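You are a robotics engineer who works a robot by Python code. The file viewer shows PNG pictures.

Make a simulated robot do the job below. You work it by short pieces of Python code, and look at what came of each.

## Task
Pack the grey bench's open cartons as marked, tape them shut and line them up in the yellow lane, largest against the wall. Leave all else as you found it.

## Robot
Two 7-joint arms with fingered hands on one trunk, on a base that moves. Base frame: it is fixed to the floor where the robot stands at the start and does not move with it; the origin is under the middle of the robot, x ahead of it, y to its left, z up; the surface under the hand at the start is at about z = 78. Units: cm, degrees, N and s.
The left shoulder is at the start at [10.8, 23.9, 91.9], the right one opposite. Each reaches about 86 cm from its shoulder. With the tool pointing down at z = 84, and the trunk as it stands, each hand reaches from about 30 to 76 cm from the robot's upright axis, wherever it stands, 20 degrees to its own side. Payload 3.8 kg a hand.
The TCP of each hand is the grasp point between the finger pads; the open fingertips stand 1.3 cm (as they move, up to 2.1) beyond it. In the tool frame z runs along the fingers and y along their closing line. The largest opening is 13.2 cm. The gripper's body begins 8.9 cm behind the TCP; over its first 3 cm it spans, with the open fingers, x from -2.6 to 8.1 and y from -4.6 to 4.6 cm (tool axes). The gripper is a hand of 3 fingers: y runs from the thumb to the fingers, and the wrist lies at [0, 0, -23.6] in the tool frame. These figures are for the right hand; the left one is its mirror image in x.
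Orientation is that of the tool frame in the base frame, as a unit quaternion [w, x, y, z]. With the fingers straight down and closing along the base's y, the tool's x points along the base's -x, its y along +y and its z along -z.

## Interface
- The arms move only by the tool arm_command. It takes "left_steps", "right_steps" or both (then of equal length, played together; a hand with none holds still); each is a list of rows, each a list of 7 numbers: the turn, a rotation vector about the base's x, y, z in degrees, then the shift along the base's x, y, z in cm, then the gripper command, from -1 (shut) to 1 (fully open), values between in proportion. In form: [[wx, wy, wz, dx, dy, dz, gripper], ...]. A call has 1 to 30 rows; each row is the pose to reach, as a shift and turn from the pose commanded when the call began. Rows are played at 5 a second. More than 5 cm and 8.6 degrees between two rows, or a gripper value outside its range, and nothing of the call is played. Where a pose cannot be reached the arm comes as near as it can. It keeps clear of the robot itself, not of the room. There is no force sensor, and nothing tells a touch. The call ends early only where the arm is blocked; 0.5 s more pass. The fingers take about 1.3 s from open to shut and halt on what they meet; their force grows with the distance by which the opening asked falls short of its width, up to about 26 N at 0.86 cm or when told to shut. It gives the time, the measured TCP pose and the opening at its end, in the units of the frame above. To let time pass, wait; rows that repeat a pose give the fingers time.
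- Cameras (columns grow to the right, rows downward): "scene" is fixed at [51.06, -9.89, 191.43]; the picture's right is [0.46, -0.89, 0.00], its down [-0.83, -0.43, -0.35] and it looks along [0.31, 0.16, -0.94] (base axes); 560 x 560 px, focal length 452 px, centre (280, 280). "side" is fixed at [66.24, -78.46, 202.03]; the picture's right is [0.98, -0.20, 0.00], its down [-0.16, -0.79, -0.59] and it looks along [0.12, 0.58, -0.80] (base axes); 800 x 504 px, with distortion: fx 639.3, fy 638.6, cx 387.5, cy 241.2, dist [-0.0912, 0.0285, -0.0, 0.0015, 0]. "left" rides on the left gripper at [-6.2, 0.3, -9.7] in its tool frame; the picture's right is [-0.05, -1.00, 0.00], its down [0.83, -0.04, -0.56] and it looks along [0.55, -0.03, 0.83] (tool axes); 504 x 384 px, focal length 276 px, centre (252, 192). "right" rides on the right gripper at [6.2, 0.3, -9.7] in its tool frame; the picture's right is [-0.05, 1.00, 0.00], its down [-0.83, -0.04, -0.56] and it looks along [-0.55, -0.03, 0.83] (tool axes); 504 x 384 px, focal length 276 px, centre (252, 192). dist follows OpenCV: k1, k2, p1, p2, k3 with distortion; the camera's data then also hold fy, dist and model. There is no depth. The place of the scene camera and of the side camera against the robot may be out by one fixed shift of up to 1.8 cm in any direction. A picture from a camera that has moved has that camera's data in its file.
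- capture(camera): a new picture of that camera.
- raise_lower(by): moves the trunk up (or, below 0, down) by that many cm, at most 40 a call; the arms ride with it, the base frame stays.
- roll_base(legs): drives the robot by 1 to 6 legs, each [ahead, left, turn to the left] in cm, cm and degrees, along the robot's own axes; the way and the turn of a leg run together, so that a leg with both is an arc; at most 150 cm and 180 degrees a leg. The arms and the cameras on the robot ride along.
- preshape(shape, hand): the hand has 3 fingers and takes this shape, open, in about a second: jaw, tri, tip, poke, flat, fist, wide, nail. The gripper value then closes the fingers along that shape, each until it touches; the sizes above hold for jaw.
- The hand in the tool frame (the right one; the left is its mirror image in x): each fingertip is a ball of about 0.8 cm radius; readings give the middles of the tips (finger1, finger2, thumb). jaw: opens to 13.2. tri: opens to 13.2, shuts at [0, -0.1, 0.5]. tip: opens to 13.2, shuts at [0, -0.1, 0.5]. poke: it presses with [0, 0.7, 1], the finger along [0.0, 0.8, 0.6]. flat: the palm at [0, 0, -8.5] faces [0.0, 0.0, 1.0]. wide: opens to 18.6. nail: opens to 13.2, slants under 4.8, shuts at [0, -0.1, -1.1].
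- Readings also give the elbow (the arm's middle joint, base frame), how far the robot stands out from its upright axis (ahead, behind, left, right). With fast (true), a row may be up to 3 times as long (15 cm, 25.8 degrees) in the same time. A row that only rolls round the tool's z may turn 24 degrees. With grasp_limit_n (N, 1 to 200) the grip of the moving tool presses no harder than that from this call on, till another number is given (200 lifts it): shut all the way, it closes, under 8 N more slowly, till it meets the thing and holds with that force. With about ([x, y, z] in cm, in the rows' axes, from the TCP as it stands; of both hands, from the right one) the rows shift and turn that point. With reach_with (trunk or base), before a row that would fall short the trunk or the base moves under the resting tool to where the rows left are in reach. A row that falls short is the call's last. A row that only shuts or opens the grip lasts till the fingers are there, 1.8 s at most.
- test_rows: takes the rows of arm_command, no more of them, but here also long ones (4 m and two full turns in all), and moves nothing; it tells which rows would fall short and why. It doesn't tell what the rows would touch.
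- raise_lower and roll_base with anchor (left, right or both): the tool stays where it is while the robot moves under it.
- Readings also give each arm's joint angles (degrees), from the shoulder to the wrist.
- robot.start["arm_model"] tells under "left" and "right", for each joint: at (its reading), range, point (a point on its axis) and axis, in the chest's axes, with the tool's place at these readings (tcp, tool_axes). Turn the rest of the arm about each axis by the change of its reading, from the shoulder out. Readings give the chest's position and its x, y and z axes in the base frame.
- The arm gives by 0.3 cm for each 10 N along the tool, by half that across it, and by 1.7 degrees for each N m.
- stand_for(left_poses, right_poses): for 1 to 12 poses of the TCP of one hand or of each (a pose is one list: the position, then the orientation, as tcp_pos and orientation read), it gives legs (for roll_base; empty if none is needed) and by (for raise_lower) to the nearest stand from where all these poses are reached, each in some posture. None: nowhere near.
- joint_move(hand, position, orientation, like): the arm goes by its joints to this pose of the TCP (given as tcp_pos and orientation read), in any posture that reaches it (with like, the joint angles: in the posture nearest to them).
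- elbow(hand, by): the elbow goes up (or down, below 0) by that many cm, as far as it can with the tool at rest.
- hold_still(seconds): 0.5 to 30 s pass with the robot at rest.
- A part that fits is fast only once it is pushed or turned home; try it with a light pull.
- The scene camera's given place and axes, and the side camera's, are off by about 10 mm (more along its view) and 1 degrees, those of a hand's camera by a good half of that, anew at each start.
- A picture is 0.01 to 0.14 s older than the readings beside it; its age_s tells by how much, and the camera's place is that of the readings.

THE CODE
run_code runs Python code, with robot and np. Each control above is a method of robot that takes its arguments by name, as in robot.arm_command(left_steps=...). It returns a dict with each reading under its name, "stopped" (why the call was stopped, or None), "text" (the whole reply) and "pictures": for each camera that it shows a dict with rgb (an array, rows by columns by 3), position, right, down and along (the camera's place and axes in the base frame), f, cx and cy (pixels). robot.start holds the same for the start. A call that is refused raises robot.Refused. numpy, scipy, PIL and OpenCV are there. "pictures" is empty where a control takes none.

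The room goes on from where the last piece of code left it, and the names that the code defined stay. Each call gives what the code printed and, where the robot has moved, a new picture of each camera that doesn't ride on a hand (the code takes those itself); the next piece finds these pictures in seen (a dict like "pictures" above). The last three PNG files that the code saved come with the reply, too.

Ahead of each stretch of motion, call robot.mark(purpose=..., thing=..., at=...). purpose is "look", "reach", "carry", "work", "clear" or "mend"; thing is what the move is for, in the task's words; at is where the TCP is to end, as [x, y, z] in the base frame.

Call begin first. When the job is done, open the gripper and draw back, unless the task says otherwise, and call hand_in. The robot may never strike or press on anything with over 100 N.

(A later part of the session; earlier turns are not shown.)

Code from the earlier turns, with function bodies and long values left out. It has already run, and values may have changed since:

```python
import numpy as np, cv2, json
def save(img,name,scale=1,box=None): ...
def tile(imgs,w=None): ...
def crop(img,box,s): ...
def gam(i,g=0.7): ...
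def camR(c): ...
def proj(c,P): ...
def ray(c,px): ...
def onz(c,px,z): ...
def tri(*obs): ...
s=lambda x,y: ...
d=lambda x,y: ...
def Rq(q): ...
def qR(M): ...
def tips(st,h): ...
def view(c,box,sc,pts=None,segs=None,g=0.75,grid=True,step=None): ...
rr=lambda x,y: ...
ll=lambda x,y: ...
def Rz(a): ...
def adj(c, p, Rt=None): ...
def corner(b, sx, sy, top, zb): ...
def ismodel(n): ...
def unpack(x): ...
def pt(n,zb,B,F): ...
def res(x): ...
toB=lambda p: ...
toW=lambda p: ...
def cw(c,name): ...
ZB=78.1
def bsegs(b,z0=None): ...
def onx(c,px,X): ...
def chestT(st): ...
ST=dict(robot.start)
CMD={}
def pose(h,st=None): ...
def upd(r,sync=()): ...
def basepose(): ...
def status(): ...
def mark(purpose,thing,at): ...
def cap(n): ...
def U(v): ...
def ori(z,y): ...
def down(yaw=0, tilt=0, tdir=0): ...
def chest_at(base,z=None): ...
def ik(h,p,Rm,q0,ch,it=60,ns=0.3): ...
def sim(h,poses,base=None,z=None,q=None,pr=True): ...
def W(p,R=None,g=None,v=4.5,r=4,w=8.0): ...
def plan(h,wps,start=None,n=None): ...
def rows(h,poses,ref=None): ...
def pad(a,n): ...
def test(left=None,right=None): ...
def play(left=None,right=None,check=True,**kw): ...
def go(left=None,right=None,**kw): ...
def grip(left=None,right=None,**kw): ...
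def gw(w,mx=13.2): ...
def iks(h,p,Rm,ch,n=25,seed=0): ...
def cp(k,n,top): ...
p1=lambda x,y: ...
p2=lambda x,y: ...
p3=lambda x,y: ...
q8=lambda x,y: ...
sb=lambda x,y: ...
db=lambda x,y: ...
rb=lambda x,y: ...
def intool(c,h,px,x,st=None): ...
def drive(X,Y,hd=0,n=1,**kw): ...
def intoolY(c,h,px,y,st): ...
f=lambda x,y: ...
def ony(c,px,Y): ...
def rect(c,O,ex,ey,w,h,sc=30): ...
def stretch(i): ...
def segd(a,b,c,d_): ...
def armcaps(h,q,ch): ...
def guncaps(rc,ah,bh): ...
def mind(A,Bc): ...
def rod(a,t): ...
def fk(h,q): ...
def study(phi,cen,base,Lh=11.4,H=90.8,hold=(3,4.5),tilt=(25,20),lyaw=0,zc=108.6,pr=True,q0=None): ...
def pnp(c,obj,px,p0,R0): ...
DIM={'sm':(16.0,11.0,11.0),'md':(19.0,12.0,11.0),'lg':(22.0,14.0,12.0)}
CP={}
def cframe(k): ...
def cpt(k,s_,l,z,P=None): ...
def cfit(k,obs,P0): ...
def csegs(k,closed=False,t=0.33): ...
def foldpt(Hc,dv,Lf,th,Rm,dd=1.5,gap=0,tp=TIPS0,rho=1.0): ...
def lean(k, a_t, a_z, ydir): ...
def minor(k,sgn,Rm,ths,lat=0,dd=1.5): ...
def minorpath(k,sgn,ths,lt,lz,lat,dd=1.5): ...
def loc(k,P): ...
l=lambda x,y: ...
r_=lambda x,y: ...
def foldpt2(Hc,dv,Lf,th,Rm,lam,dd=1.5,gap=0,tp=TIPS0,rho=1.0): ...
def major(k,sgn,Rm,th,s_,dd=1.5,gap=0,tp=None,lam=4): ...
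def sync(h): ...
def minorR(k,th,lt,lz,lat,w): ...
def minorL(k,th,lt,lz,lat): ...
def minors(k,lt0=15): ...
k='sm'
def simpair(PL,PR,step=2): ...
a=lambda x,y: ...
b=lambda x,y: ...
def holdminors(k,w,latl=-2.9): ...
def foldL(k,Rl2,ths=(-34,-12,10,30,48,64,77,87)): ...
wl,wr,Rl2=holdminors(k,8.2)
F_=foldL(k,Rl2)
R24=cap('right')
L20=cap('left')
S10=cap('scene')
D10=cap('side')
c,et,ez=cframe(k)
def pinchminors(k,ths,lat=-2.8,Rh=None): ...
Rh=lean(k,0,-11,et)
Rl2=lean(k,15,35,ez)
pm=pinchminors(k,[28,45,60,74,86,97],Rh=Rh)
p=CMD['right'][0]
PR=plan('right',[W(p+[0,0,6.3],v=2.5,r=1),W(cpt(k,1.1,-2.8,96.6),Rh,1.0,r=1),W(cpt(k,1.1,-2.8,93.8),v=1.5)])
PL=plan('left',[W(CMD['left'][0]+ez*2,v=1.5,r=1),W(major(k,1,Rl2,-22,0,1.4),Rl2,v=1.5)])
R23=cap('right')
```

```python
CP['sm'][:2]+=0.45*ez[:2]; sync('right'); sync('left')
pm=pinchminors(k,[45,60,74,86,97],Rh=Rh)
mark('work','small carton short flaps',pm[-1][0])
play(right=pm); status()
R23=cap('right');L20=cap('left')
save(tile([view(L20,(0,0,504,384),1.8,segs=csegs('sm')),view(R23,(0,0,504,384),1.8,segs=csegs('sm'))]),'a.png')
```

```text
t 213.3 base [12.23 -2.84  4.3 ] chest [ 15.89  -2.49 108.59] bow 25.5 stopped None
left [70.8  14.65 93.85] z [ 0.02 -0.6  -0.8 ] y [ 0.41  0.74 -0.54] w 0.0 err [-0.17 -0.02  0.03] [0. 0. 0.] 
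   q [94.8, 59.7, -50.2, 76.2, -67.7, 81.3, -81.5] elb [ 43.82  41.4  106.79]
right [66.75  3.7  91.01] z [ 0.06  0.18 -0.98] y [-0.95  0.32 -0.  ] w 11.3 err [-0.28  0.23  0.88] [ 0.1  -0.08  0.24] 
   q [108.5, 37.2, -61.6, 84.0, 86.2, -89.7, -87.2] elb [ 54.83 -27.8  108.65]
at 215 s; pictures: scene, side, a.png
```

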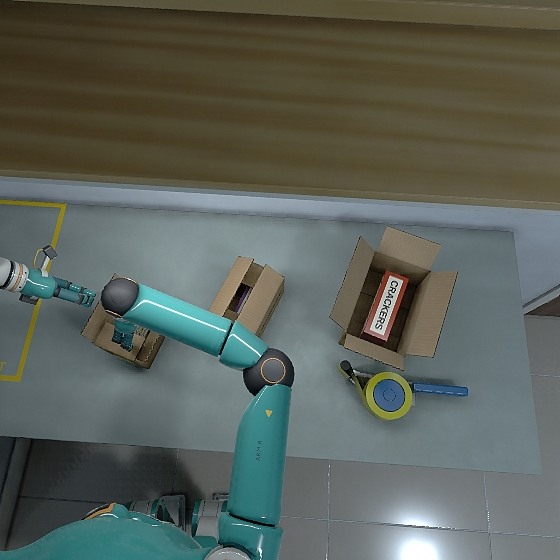

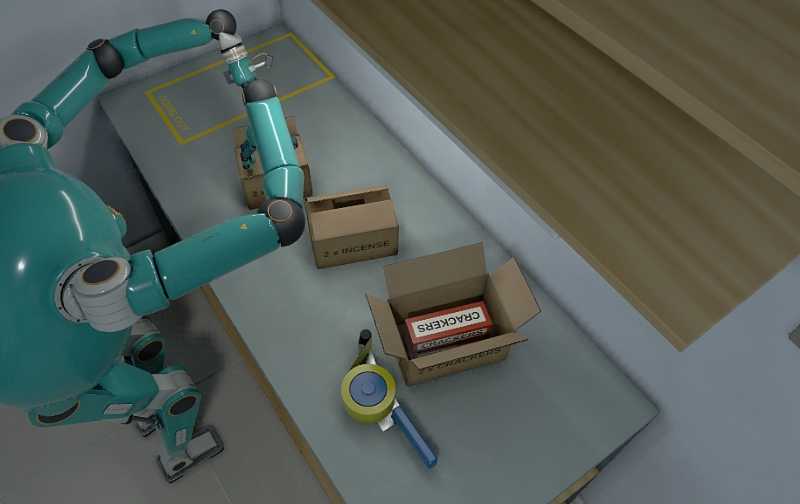

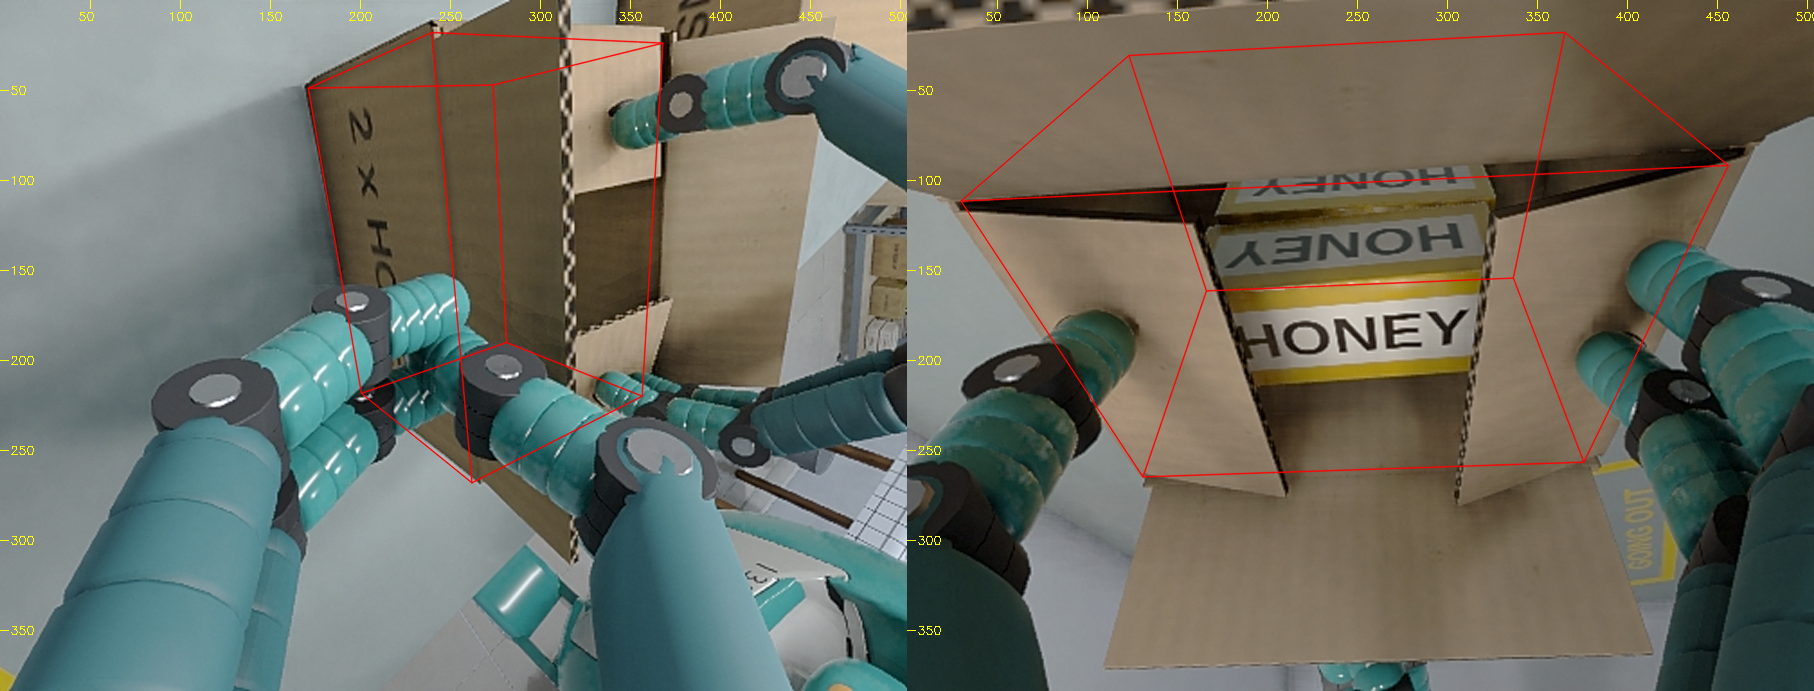

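```python
CP['sm'][:2]+=0.15*et[:2]
p=cpt(k,0,-2.8,0)
mark('work','small carton short flaps',p+[0,0,90.1])
play(right=[(p+[0,0,91.3],Rh,gw(7.6)),(p+[0,0,91.8],Rh,gw(7.6)),(p+[0,0,91.8],Rh,gw(7.6)),(p+[0,0,91.0],Rh,gw(7.6)),(p+[0,0,90.0],Rh,gw(7.6))]); status()
print([loc(k,toW(t)) for t in tips(ST,'right')])
R23=cap('right');L20=cap('left')
save(tile([view(L20,(0,0,504,384),1.8,segs=csegs('sm')),view(R23,(0,0,504,384),1.8,segs=csegs('sm'))]),'a.png')
```

```text
t 217.4 base [12.23 -2.84  4.3 ] chest [ 15.95  -2.47 108.58] bow 25.5 stopped None
left [70.85 14.66 93.86] z [ 0.02 -0.6  -0.8 ] y [ 0.41  0.74 -0.54] w 0.0 err [-0.12 -0.01  0.04] [0. 0. 0.] 
   q [94.8, 59.7, -50.1, 76.2, -67.7, 81.4, -81.4] elb [ 43.82  41.4  106.79]
right [66.94  3.59 90.43] z [ 0.06  0.18 -0.98] y [-0.95  0.32 -0.  ] w 7.55 err [0.05 0.06 0.43] [ 0.1  -0.08  0.24] 
   q [107.9, 37.2, -61.6, 84.3, 85.6, -89.6, -87.1] elb [ 54.79 -28.09 108.18]
[array([ 4.47, -3.84, 89.61]), array([ 4.68, -1.47, 90.13]), array([-4.63, -2.57, 90.06])]
at 219 s; pictures: scene, side, a.png
```

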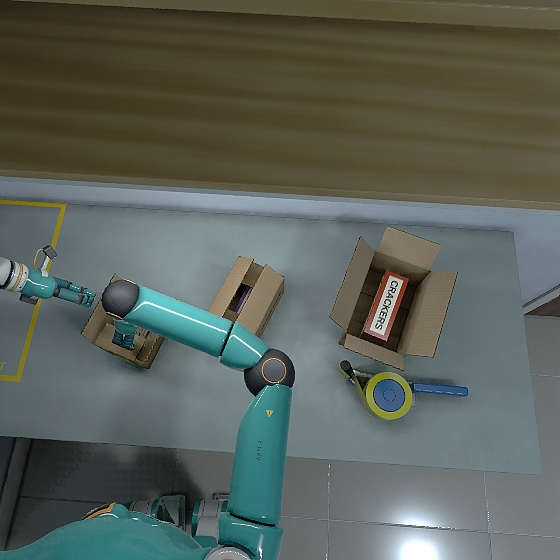

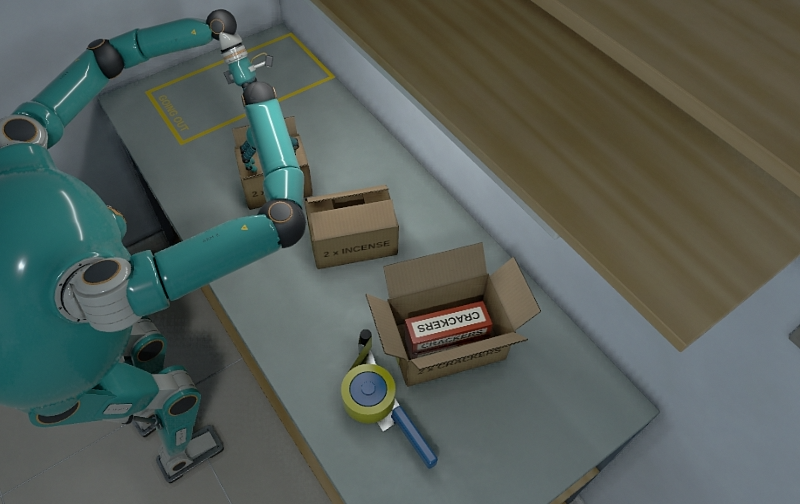

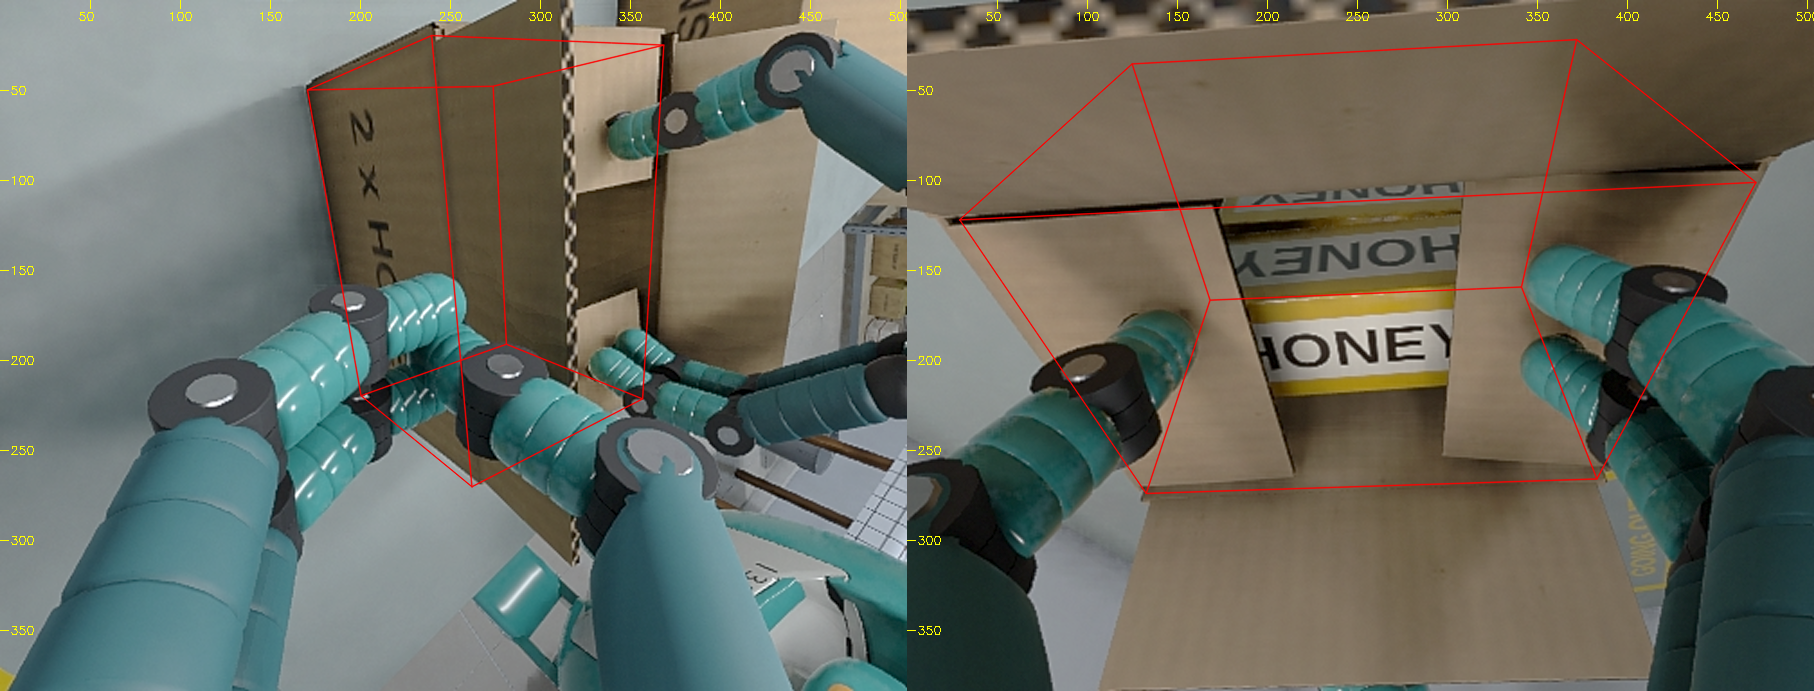

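```python
CP['sm'][:2]+=-0.15*ez[:2]
F_=foldL(k,Rl2,(0,20,38,55,70,82,92)); mark('work','small carton long flap',F_[-1][0])
play(left=F_); status()
R24=cap('right');L20=cap('left')
save(tile([view(L20,(0,0,504,384),1.8,segs=csegs('sm',True)),view(R24,(0,0,504,384),1.8,segs=csegs('sm'))]),'a.png')
```

```text
t 221.8 base [12.23 -2.84  4.3 ] chest [ 15.94  -2.45 108.58] bow 25.5 stopped None
left [68.48  8.46 91.2 ] z [ 0.02 -0.6  -0.8 ] y [ 0.41  0.74 -0.54] w 0.0 err [-0.13 -0.07  0.11] [ 0.25 -0.16 -0.08] 
   q [93.2, 56.7, -52.0, 85.6, -72.1, 74.4, -72.1] elb [ 44.71  40.49 105.14]
right [66.96  3.5  90.24] z [ 0.06  0.18 -0.98] y [-0.95  0.32 -0.  ] w 6.76 err [ 0.06 -0.03  0.24] [-0.11 -0.17  0.22] 
   q [107.8, 37.2, -61.7, 84.4, 85.5, -89.5, -87.1] elb [ 54.77 -27.94 108.36]
at 223 s; pictures: scene, side, a.png
```

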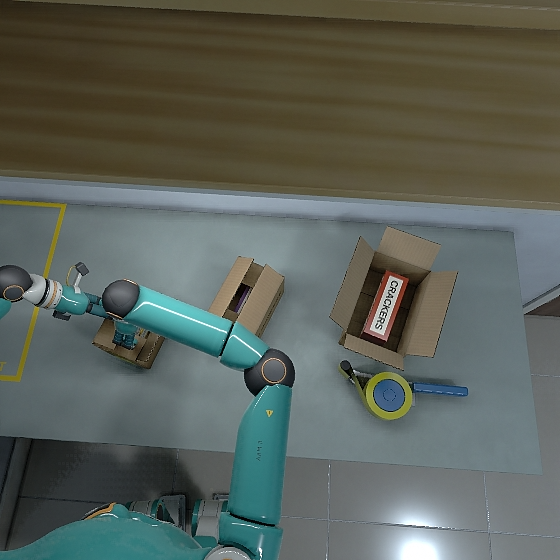

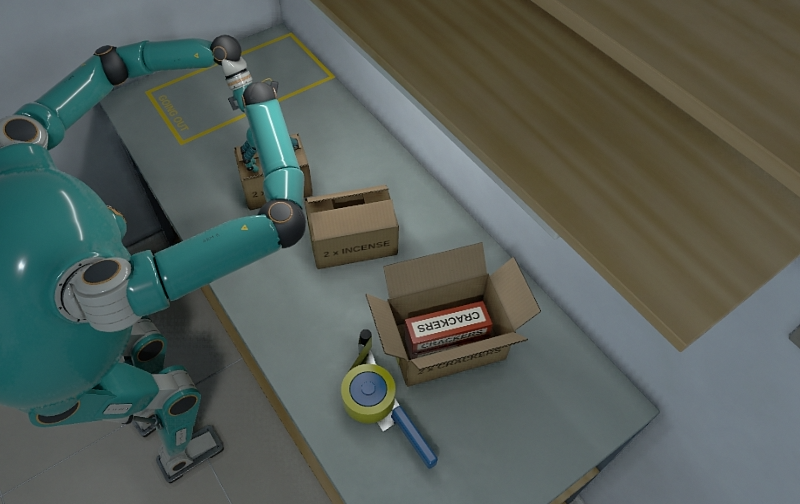

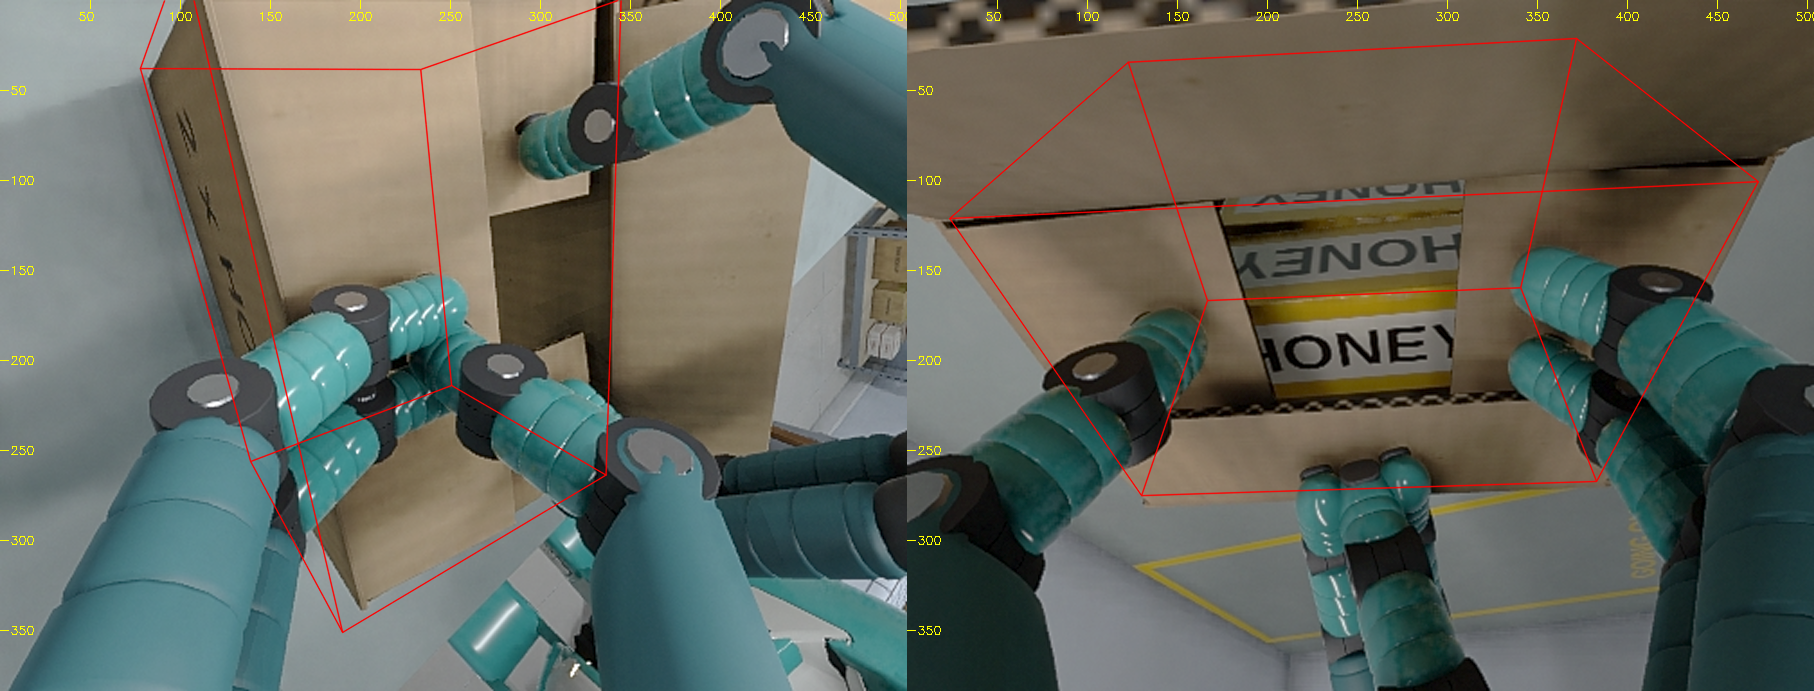

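```python
TP2=np.array([[1.2,1.8,0.5],[-1.2,1.8,0.5],[0,-1.8,0.4]])
def foldR(k,ths=(-56,-36,-15,8,30,48,64,78,88,95)):
    L_,W_,H_=DIM[k]; c,et,ez=cframe(k); Rr2=lean(k,0,-18,et)
    pr=[major(k,-1,Rr2,t,-1.6,1.5+0.9*max(t,0)/90,tp=TP2,lam=-18) for t in ths]
    p0=CMD['right'][0]; up=ZB+H_+W_/2*0.8+2.9
    return plan('right',[W([p0[0],p0[1],up]-0.8*ez,v=3,r=2,g=gw(5)),W([pr[0][0],pr[0][1],up],Rr2,gw(2),r=2),W(pr[0],v=2.5)])+[(p,Rr2,gw(2)) for p in pr[1:]]
A=foldR(k); print([loc(k,p[0]) for p in A[-10:]])
mark('work','small carton long flap',A[-1][0])
play(right=A,left=plan('left',[W(CMD['left'][0]-[0,0,0.4],v=0.3)])); status()
for h in('left','right'): print([loc(k,toW(t)) for t in tips(ST,h)])
R24=cap('right');L20=cap('left')
save(tile([view(L20,(0,0,504,384),1.8,segs=csegs('sm',True)),view(R24,(0,0,504,384),1.8,segs=csegs('sm',True))]),'a.png')
```

```text
[array([ -1.6 , -12.09,  90.93]), array([ -1.6 , -10.73,  92.33]), array([-1.6 , -8.98, 93.24]), array([-1.6 , -7.39, 93.66]), array([-1.6 , -5.91, 93.35]), array([-1.6 , -4.84, 92.79]), array([-1.6 , -3.71, 92.23]), array([-1.6 , -2.38, 91.79]), array([-1.6 , -1.78, 91.38]), array([-1.6 , -1.59, 91.01])]
t 228.4 base [12.23 -2.84  4.3 ] chest [ 15.79  -2.59 108.59] bow 25.6 stopped None
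left [68.58  8.07 90.84] z [ 0.02 -0.6  -0.8 ] y [ 0.41  0.73 -0.54] w 0.0 err [-0.03 -0.47  0.15] [-0.05 -0.07 -0.24] 
   q [92.9, 56.4, -52.1, 85.7, -72.2, 73.9, -72.1] elb [ 44.57  40.34 104.98]
right [68.61  4.07 91.52] z [ 0.1   0.29 -0.95] y [-0.95  0.33 -0.  ] w 2.0 err [-0.14  0.06  0.51] [ 0.05 -0.07  0.02] 
   q [106.2, 39.2, -58.7, 84.7, 85.0, -84.7, -89.4] elb [ 54.61 -29.43 107.36]
[array([-1.34,  2.03, 90.7 ]), array([ 1.02,  1.97, 90.37]), array([-0.12,  1.99, 90.73])]
[array([ 0.15, -2.65, 90.82]), array([ 0.43, -0.22, 91.32]), array([-3.47, -1.54, 91.15])]
at 230 s; pictures: scene, side, a.png
```

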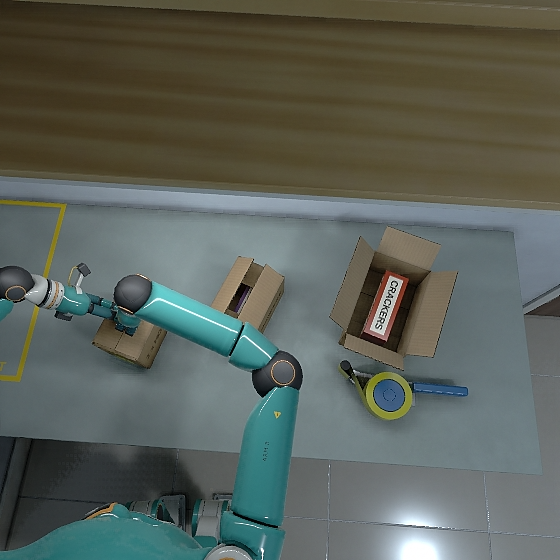

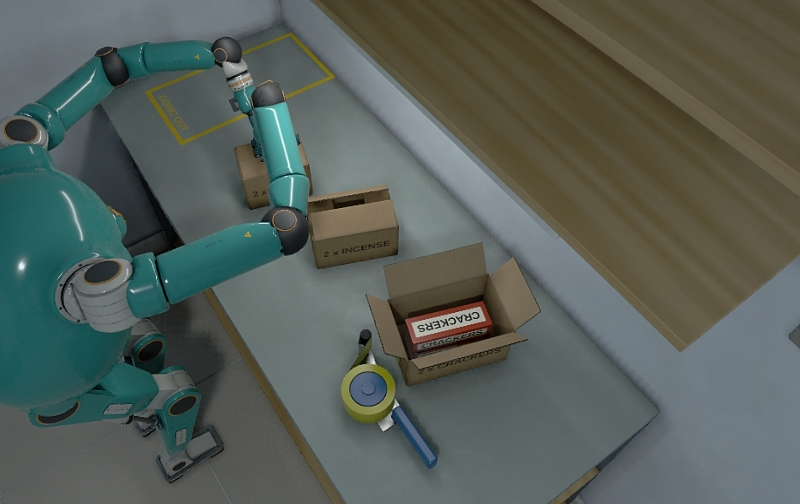

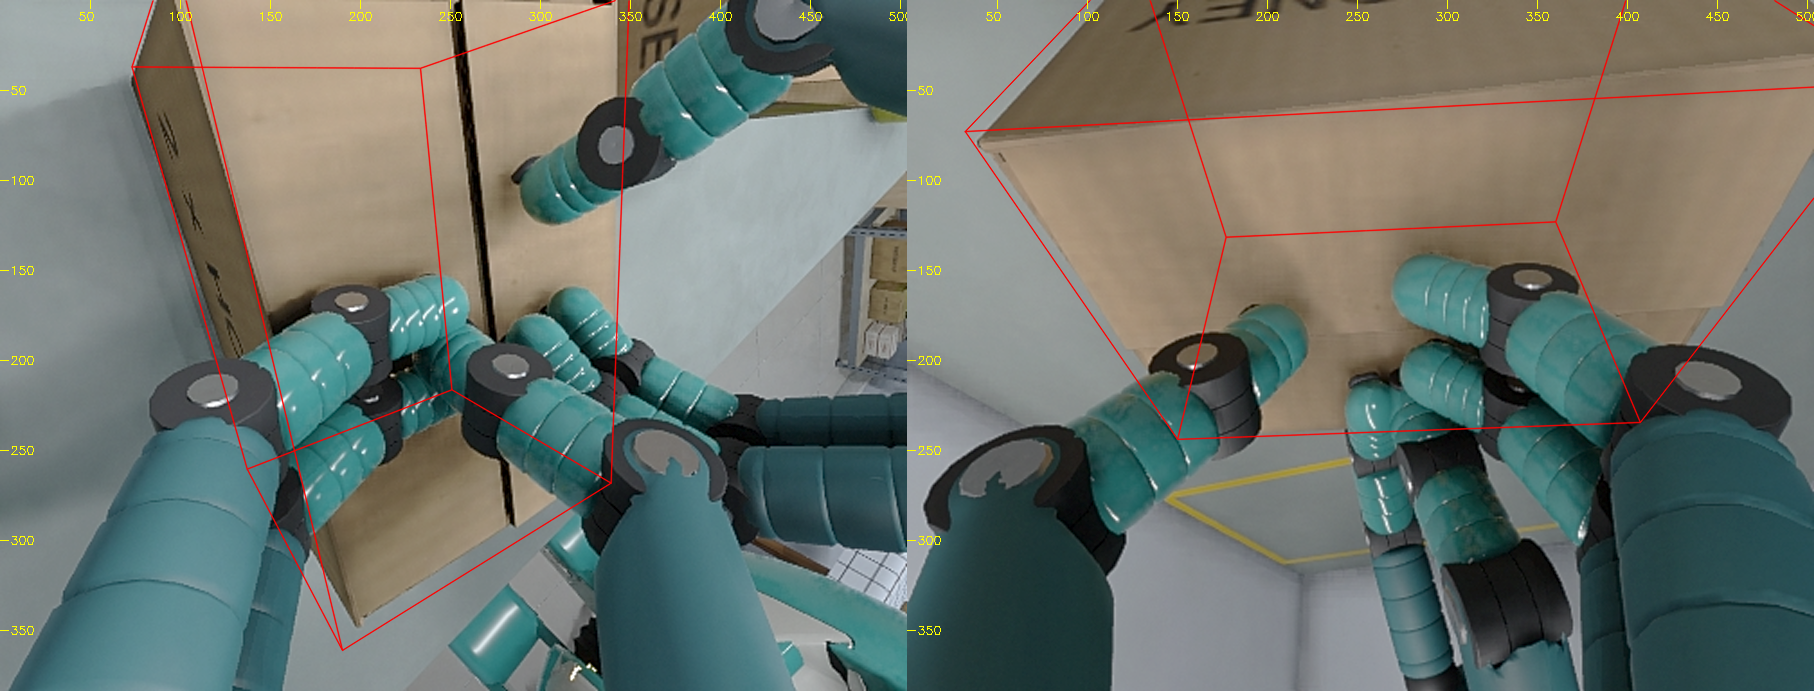

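```python
def minors(k,lt0=20):
    ths=[-52,-32,-12,8,28,48,66,82,97]; n=len(ths)-1
    A=[minorR(k,t,lt0+(4-lt0)*i/n,-18+4*i/n,-0.7-0.3*i/n,3.2) for i,t in enumerate(ths)]
    Bq=[minorL(k,t,10,22,0.2+0.3*i/n) for i,t in enumerate(ths)]
    return A,Bq
base=(13.3,-51,4); kk='lg'; c,et,ez=cframe(kk)
A,Bq=minors(kk,22); ch=chest_at(base)
for i in(0,4,8):
    qr=sim('right',[A[i]],base); ql=sim('left',[Bq[i]],base); print(mind(armcaps('right',qr,ch),armcaps('left',ql,ch)))
Rl2=lean(kk,25,35,ez); sim('left',[(major(kk,1,Rl2,t,0,1.5),Rl2) for t in(-54,0,90)],base)
study(72.3,(76,-54.1),base,zc=116,hold=(6,4.8),tilt=(30,20),lyaw=0)
```

```text
r [ 90.16 -59.35  92.4 ] err 0.0 [ 109   43  -63   56   76  -72 -119] elb [ 55 -80 110]
  l [ 58.35 -48.26  92.96] err 0.0 [107  55 -63 113 -82  73 -32] elb [ 48 -11 111]
(np.float64(18.3), 'fore', 'cam')
  r [ 82.55 -57.08  95.08] err 0.0 [ 112   49  -64   70   84  -81 -111] elb [ 55 -82 112]
  l [ 65.73 -50.46  95.39] err 0.0 [112  47 -65  92 -78  77 -44] elb [ 50 -15 112]
(np.float64(7.5), 'palm', 'cam')
  r [ 79.52 -56.27  90.76] err 0.0 [ 108   47  -65   69   90  -83 -112] elb [ 55 -82 110]
  l [ 70.79 -51.91  91.25] err 0.0 [110  40 -67  78 -81  75 -53] elb [ 52 -19 110]
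(np.float64(3.0), 'knuck', 'knuck')
  l [ 80.35 -40.48  93.47] err 0.0 [101  48 -54  63 -74  71 -86] elb [ 49 -13 107]
  l [ 78.6  -45.95  96.4 ] err 0.0 [105  46 -57  68 -75  69 -77] elb [ 50 -15 109]
  l [ 76.5  -52.54  92.37] err 0.0 [104  41 -62  73 -80  61 -69] elb [ 51 -17 107]
left err 0.0 [ 96.  47. -72.  82. -78.  55.  33.] [ 48. -13. 114.]
   [ 90. -58. 106.] err 0.0 [ 86  34 -18  24 129 -71  -5] [ 53. -80. 108.] 15.1 knuck roll 25.2 torso fore
   [ 88. -58. 112.] err 0.0 [ 81  36 -10  45 118 -66   7] [ 51. -82. 106.] 14.1 knuck nose 26.0 torso fore
   [ 80. -55. 112.] err 0.0 [ 64  38  -8  79 110 -55  20] [ 47. -87. 100.] 7.9 knuck nose 26.5 torso fore
   [ 72. -53. 111.] err 0.0 [ 54  40  -8 101 102 -48  27] [ 43. -89.  96.] 3.7 knuck nose 26.7 torso fore
   [ 62. -50. 110.] err 0.0 [ 45  41 -12 122  87 -40  31] [ 38. -91.  94.] 1.5 palm roll 22.8 torso fore
   [ 51. -46. 106.] err 0.0 [ 32  37 -22 142  57 -37  29] [ 32. -91.  90.] 2.4 knuck nose 10.1 torso cam
   [ 48. -45.  95.] err 0.0 [ 25  44 -38 133  60 -15   1] [ 28. -94.  90.] 3.1 knuck roll 11.7 torso cam
   [ 54. -47. 101.] err 0.0 [ 31  43 -25 131  74 -26  24] [ 32. -93.  91.] -0.3 knuck roll 15.7 torso cam
at 230 s; pictures: none, as the robot has not moved
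```

```python
k='lg'
mark('clear','small carton',[62,-16,100])
go(left=[W(CMD['left'][0]+[0,1,7.5],v=3,r=3),W([57,6,100],Bq[0][1])],right=[W(CMD['right'][0]+[0,-1,7.5],v=3,r=3),W([62,-16,100],A[0][1],A[0][2])])
mark('reach','large carton short flaps',A[0][0])
drive(13.3,-51,4); status()
S11=cap('scene');D11=cap('side');L21=cap('left');R25=cap('right')
sg=csegs('lg')
save(tile([view(L21,(0,0,504,384),1.8,segs=sg),view(R25,(0,0,504,384),1.8,segs=sg)]),'a.png')
```

```text
t 238.5 base [ 13.38 -52.24   4.8 ] chest [ 17.34 -51.83 108.73] bow 25.4 stopped None
left [ 58.4  -43.64  99.92] z [ 0.04 -0.4  -0.92] y [ 0.34  0.87 -0.37] w 0.0 err [0. 0. 0.] [0. 0. 0.] 
   q [106.0, 62.5, -52.3, 111.5, -73.3, 83.5, -38.2] elb [ 45.78  -8.33 112.36]
right [ 63.46 -65.23 100.16] z [ 0.43  0.17 -0.89] y [-0.85  0.39 -0.34] w 3.02 err [0. 0. 0.] [0. 0. 0.] 
   q [100.4, 76.9, -46.6, 128.5, 84.3, -89.5, -78.9] elb [ 46.86 -97.49 113.53]
at 241 s; pictures: scene, side, a.png
```

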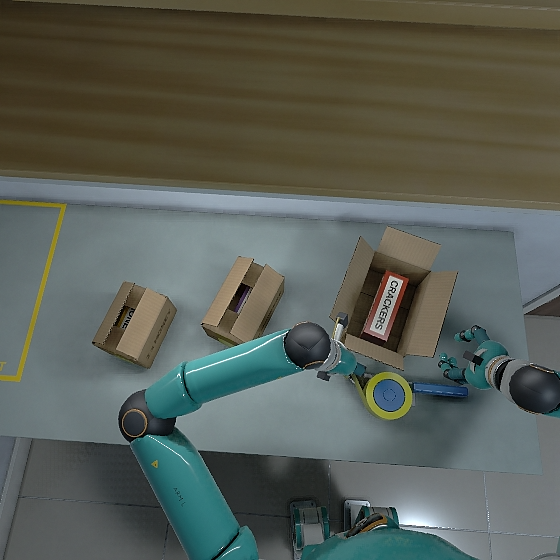

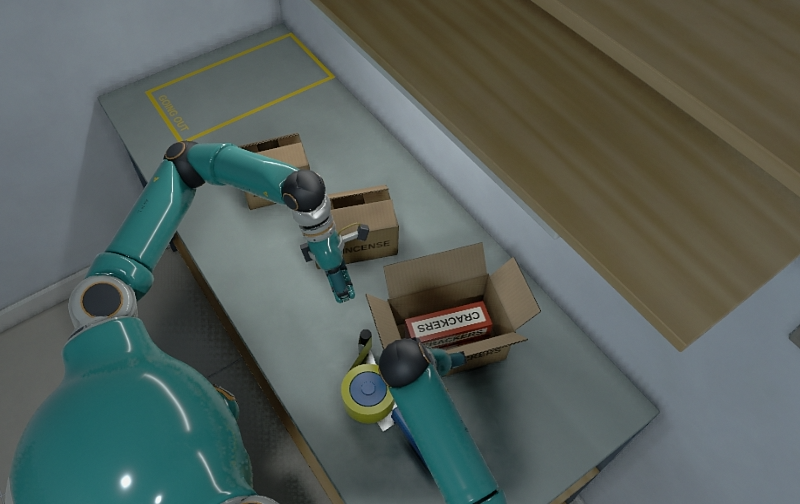

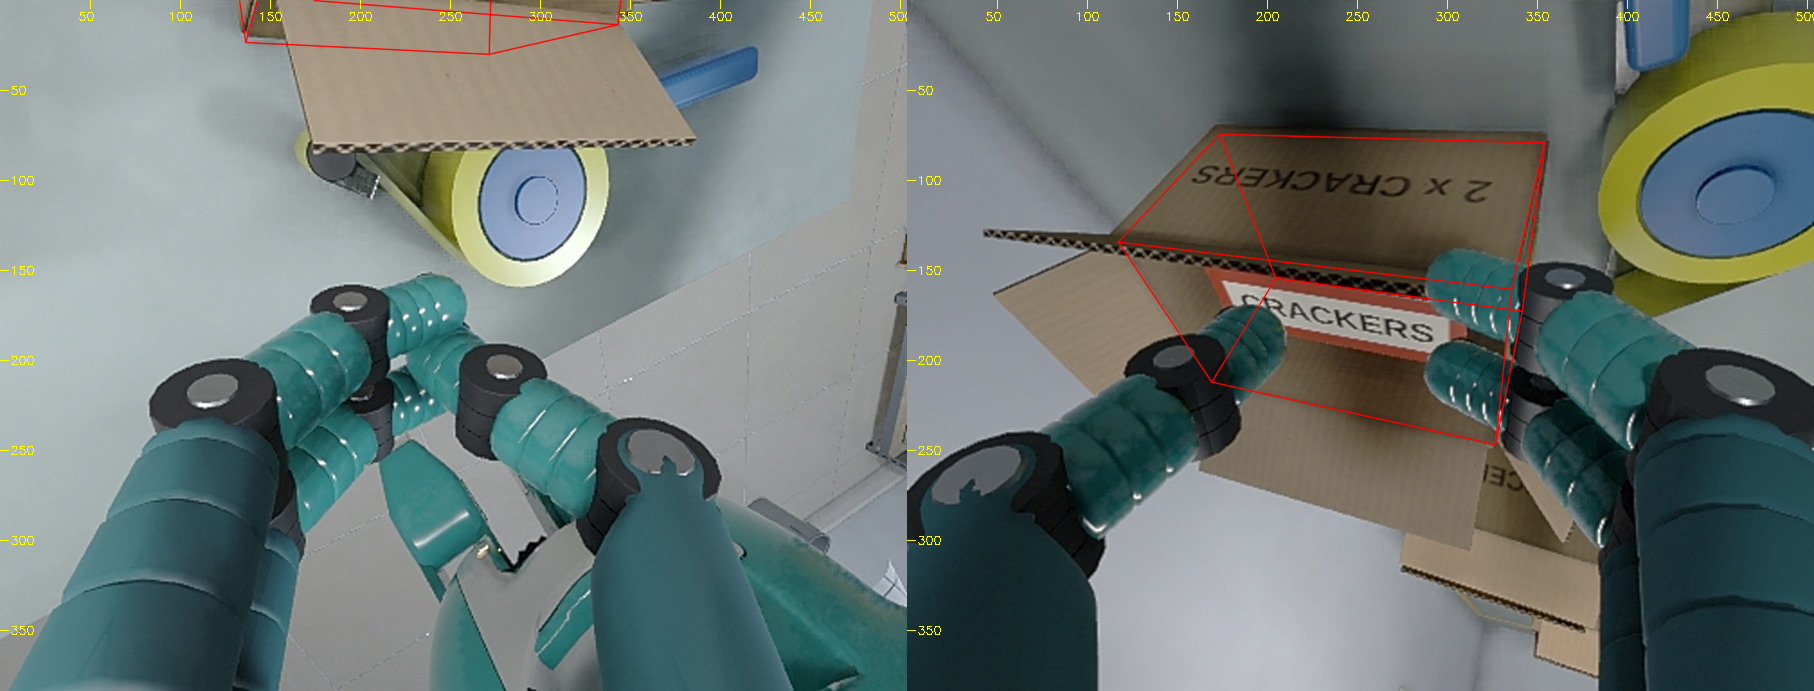

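```python
CP['lg'][0]+=0.25; c,et,ez=cframe(k)
def minors(k,lt0=20):
    ths=[-52,-32,-12,8,28,48,66,82,97]; n=len(ths)-1
    A=[minorR(k,t,lt0+(2-lt0)*i/n,-18+3*i/n,-0.8-0.5*i/n,6.5) for i,t in enumerate(ths)]
    Bq=[minorL(k,t,10+4*i/n,22,0.2+0.5*i/n) for i,t in enumerate(ths)]
    return A,Bq
A,Bq=minors(k,18)
print([np.round(loc(k,a_[0]+a_[1]@np.array([1.2,4.05,0.5])),1) for a_ in A])
wl=[W(Bq[0][0]+[0,0,5.5]+et*0.5,Bq[0][1],r=2.5),W(Bq[0][0],v=2.5)]
wr=[W([A[0][0][0]-0.5,A[0][0][1],100.3],A[0][1],A[0][2],r=2.5),W(A[0][0],v=2.5)]
PR=plan('right',wr); PL=plan('left',wl,n=len(PR))
sp=simpair(PL+Bq[1:],PR+A[1:]); print(sp)
assert min(s_[0] for s_ in sp)>0.8
mark('reach','large carton short flaps',A[0][0]); play(left=PL,right=PR)
R26=cap('right')
mark('work','large carton short flaps',A[-1][0]); play(left=Bq[1:],right=A[1:]); status()
R27=cap('right');L22=cap('left')
save(tile([view(L22,(0,0,504,384),1.8,segs=csegs('lg')),view(R27,(0,0,504,384),1.8,segs=csegs('lg'))]),'a.png')
```

```text
[array([-9.8, -1.4, 90.1]), array([-7.9, -1.5, 92. ]), array([-5.6, -1.6, 93.1]), array([-3.5, -1.8, 93.6]), array([-1.6, -1.9, 93.5]), array([-0. , -2. , 92.8]), array([ 1. , -2.1, 91.8]), array([ 1.5, -2.2, 90.8]), array([ 1.7, -2.3, 89.9])]
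[(14.9, 0.0, 0.0), (14.7, 0.0, 0.0), (15.7, 0.0, 0.0), (18.4, 0.0, 0.0), (18.8, 0.0, 0.0), (16.0, 0.0, 0.0), (9.6, 0.0, 0.0), (5.7, 0.0, 0.0), (2.6, 0.0, 0.0), (2.0, 0.0, 0.0)]
t 247.8 base [ 13.38 -52.26   4.8 ] chest [ 17.19 -52.   108.71] bow 25.5 stopped None
left [ 71.25 -51.93  90.98] z [ 0.11 -0.42 -0.9 ] y [ 0.37  0.86 -0.35] w 0.0 err [ 0.12 -0.2  -0.33] [-0.03 -0.18 -0.18] 
   q [105.3, 40.5, -60.6, 81.7, -87.9, 75.8, -52.3] elb [ 51.12 -18.35 107.84]
right [ 77.87 -56.03  91.07] z [ 0.12  0.24 -0.96] y [-0.95  0.31 -0.04] w 6.25 err [-0.24  0.03  0.29] [-0.02 -0.4   0.07] 
   q [103.0, 46.0, -55.4, 73.4, 84.7, -87.7, -109.1] elb [ 55.17 -82.79 107.45]
at 249 s; pictures: scene, side, a.png
```

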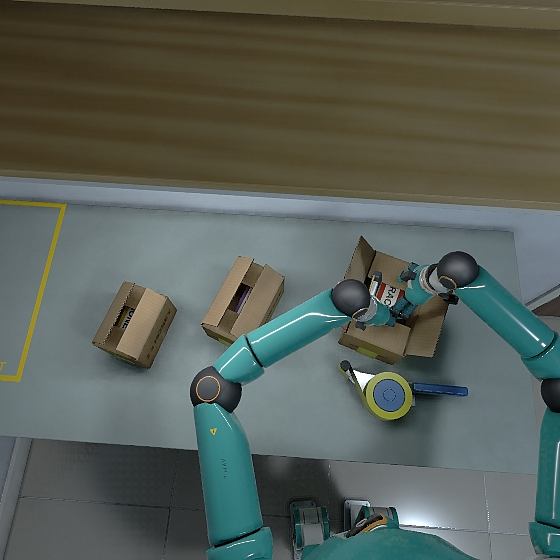

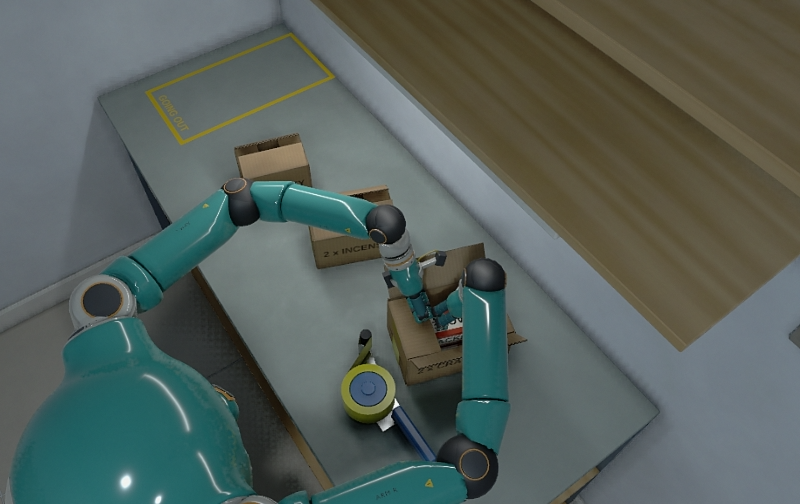

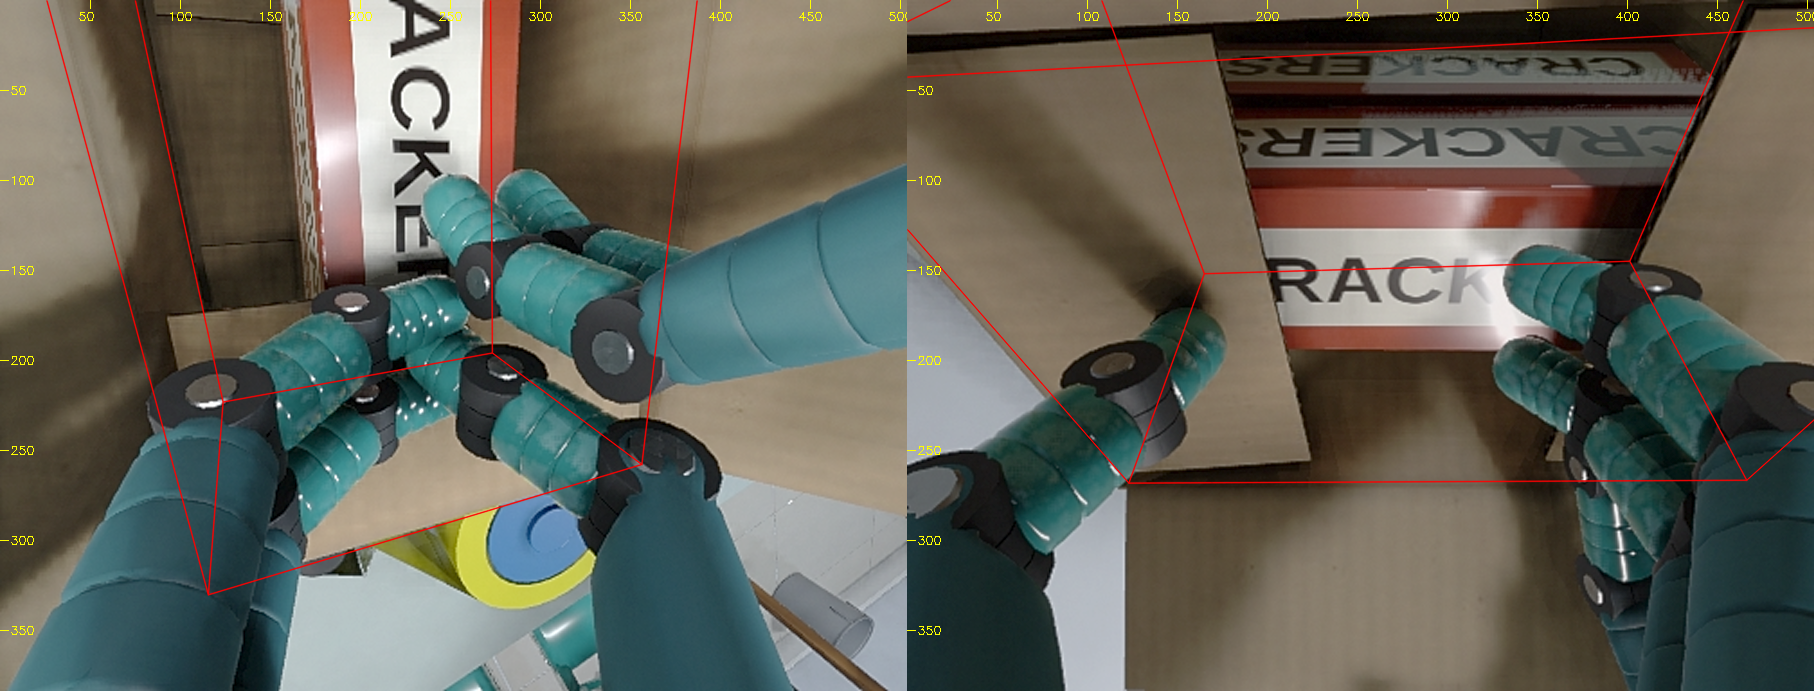

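```python
CP['lg'][:2]+=-0.55*ez[:2]
Rh=lean(k,0,-10,et); Rl2=lean(k,25,35,ez)
p0=major(k,1,Rl2,-55,0,1.4); pl=CMD['left'][0]; pr=CMD['right'][0]
wl=[W(pl+[0,0,8.3]+1.5*ez+1.5*et,v=3.5,r=2.5),W([p0[0],p0[1],99.6],Rl2,r=2.5),W(p0,v=2.5)]
wr=[W(pr+[0,0,6.3]-1.0*ez,v=2.5,r=1.2),W(cpt(k,0,-3.3,97.6),Rh,gw(12.2),r=1)]
PL=plan('left',wl);PR=plan('right',wr); print(simpair(PL,PR))
mark('reach','large carton short flaps',wr[-1]['p']); play(left=PL,right=PR); status()
R27=cap('right');L22=cap('left')
save(tile([view(L22,(0,0,504,384),1.8,segs=csegs('lg')),view(R27,(0,0,504,384),1.8,segs=csegs('lg'))]),'a.png')
```

```text
[(2.7, 0.0, 0.0), (5.0, 0.0, 0.0), (9.7, 0.0, 0.0), (14.0, 0.0, 0.0), (14.4, 0.0, 0.0), (14.4, 0.0, 0.0)]
t 252.4 base [ 13.38 -52.26   4.8 ] chest [ 17.23 -52.   108.71] bow 25.5 stopped None
left [ 80.29 -40.9   93.23] z [ 0.18 -0.62 -0.76] y [ 0.48  0.73 -0.49] w 0.0 err [-0.16  0.04 -0.24] [-0.07 -0.13 -0.12] 
   q [98.5, 46.1, -49.2, 61.8, -77.4, 73.7, -87.2] elb [ 49.36 -14.71 105.56]
right [ 75.   -57.86  97.69] z [ 0.06  0.17 -0.98] y [-0.95  0.31 -0.  ] w 12.17 err [-0.08 -0.1   0.09] [ 0.12 -0.12 -0.25] 
   q [109.1, 47.8, -53.3, 74.5, 89.3, -99.6, -106.6] elb [ 54.96 -83.08 111.17]
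at 254 s; pictures: scene, side, a.png
```

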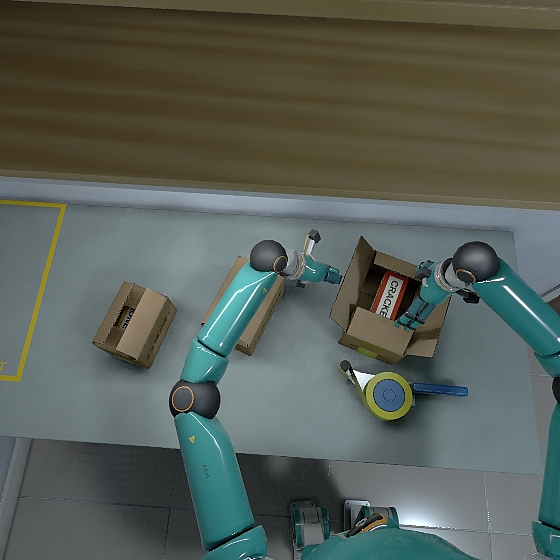

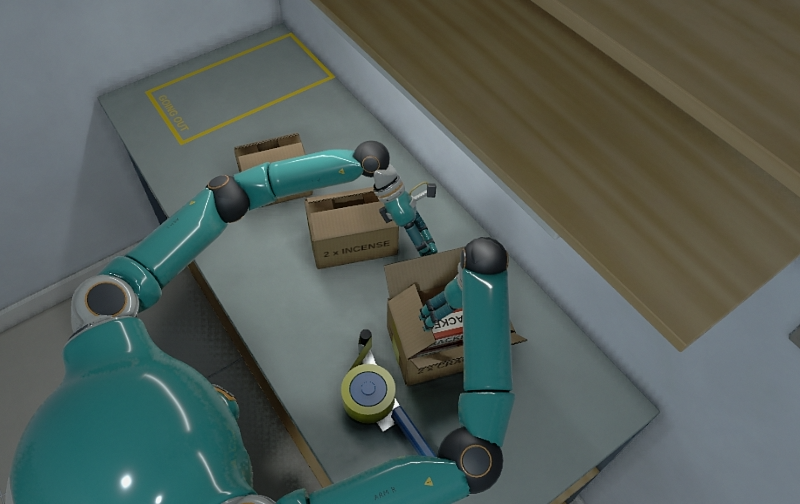

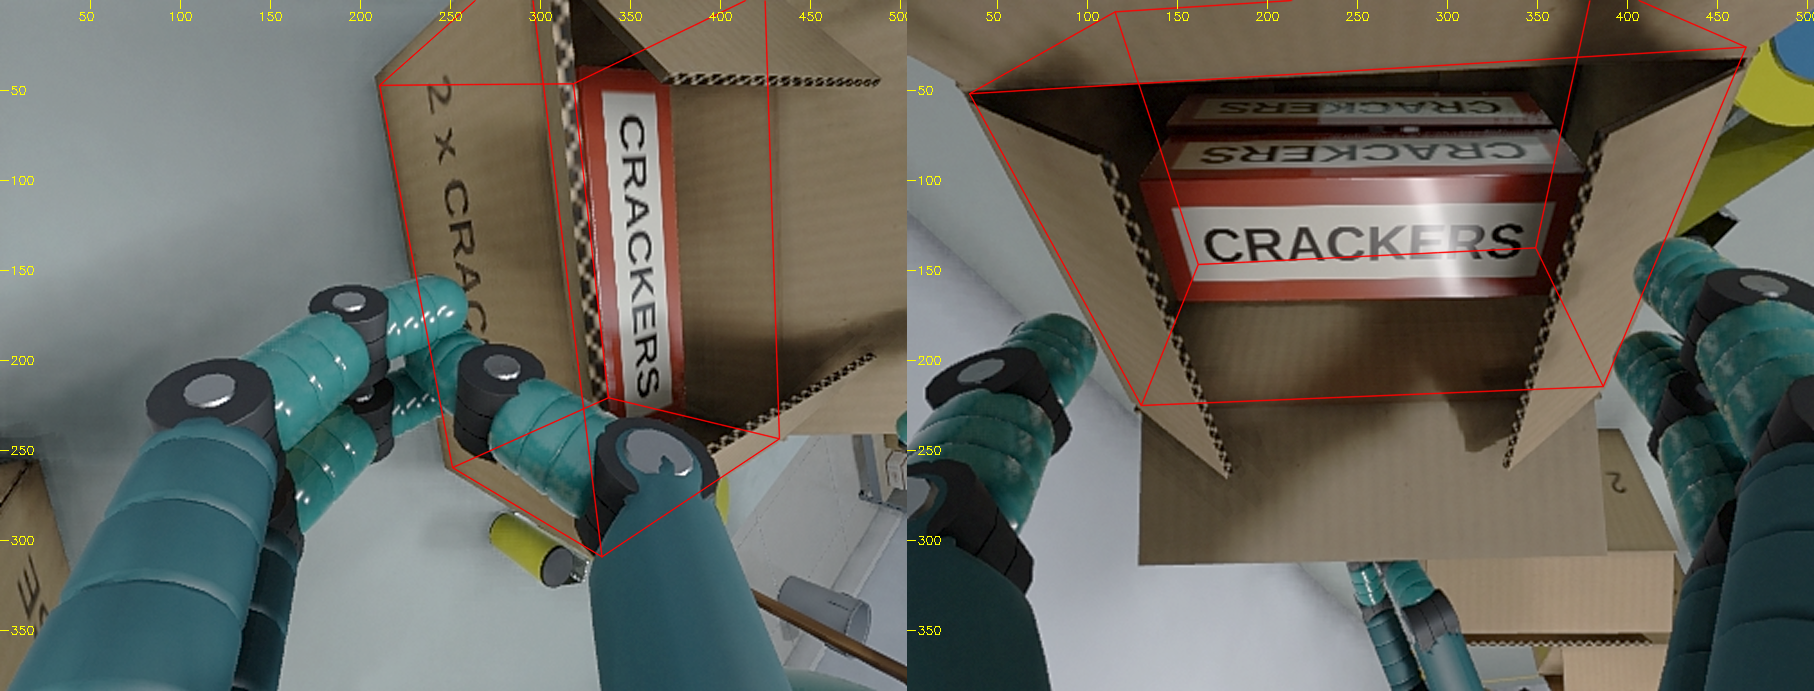

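```python
e1=loc(k,tri((R27,r_(1106,152)),(L22,l(880,80)))[0]); e2=loc(k,tri((R27,r_(1603,135)),(L22,l(872,352)))[0]); tp=[loc(k,toW(t)) for t in tips(ST,'right')]
print(e1,e2,tp)
assert tp[2][0]<e1[0]-0.5 and min(tp[0][0],tp[1][0])>e2[0]+0.5
ph=cpt(k,0,-3.4,91.0); mark('work','large carton short flaps',ph)
go(right=[W(ph,v=1.6)]); status()
R27=cap('right');L22=cap('left')
save(tile([view(L22,(0,0,504,384),1.8,segs=csegs('lg')),view(R27,(0,0,504,384),1.8,segs=csegs('lg'))]),'a.png')
```

```text
[-5.68 -6.71 94.39] [ 5.56 -6.53 94.41] [array([ 6.81, -4.52, 97.01]), array([ 6.96, -2.15, 97.34]), array([-6.96, -3.36, 97.33])]
t 256.5 base [ 13.38 -52.26   4.8 ] chest [ 17.14 -52.11 109.  ] bow 25.1 stopped None
left [ 80.41 -40.95  93.13] z [ 0.18 -0.62 -0.77] y [ 0.48  0.73 -0.48] w 0.0 err [-0.04 -0.01 -0.34] [ 0.03 -0.17 -0.1 ] 
   q [98.0, 45.8, -49.3, 61.4, -77.4, 73.4, -87.5] elb [ 49.1  -14.84 106.  ]
right [ 74.88 -57.91  91.44] z [ 0.05  0.17 -0.98] y [-0.95  0.3  -0.  ] w 12.17 err [-0.17 -0.05  0.44] [ 0.22 -0.09 -0.  ] 
   q [102.2, 47.9, -55.2, 77.7, 86.2, -93.3, -106.5] elb [ 54.64 -84.11 108.16]
at 258 s; pictures: scene, side, a.png
```

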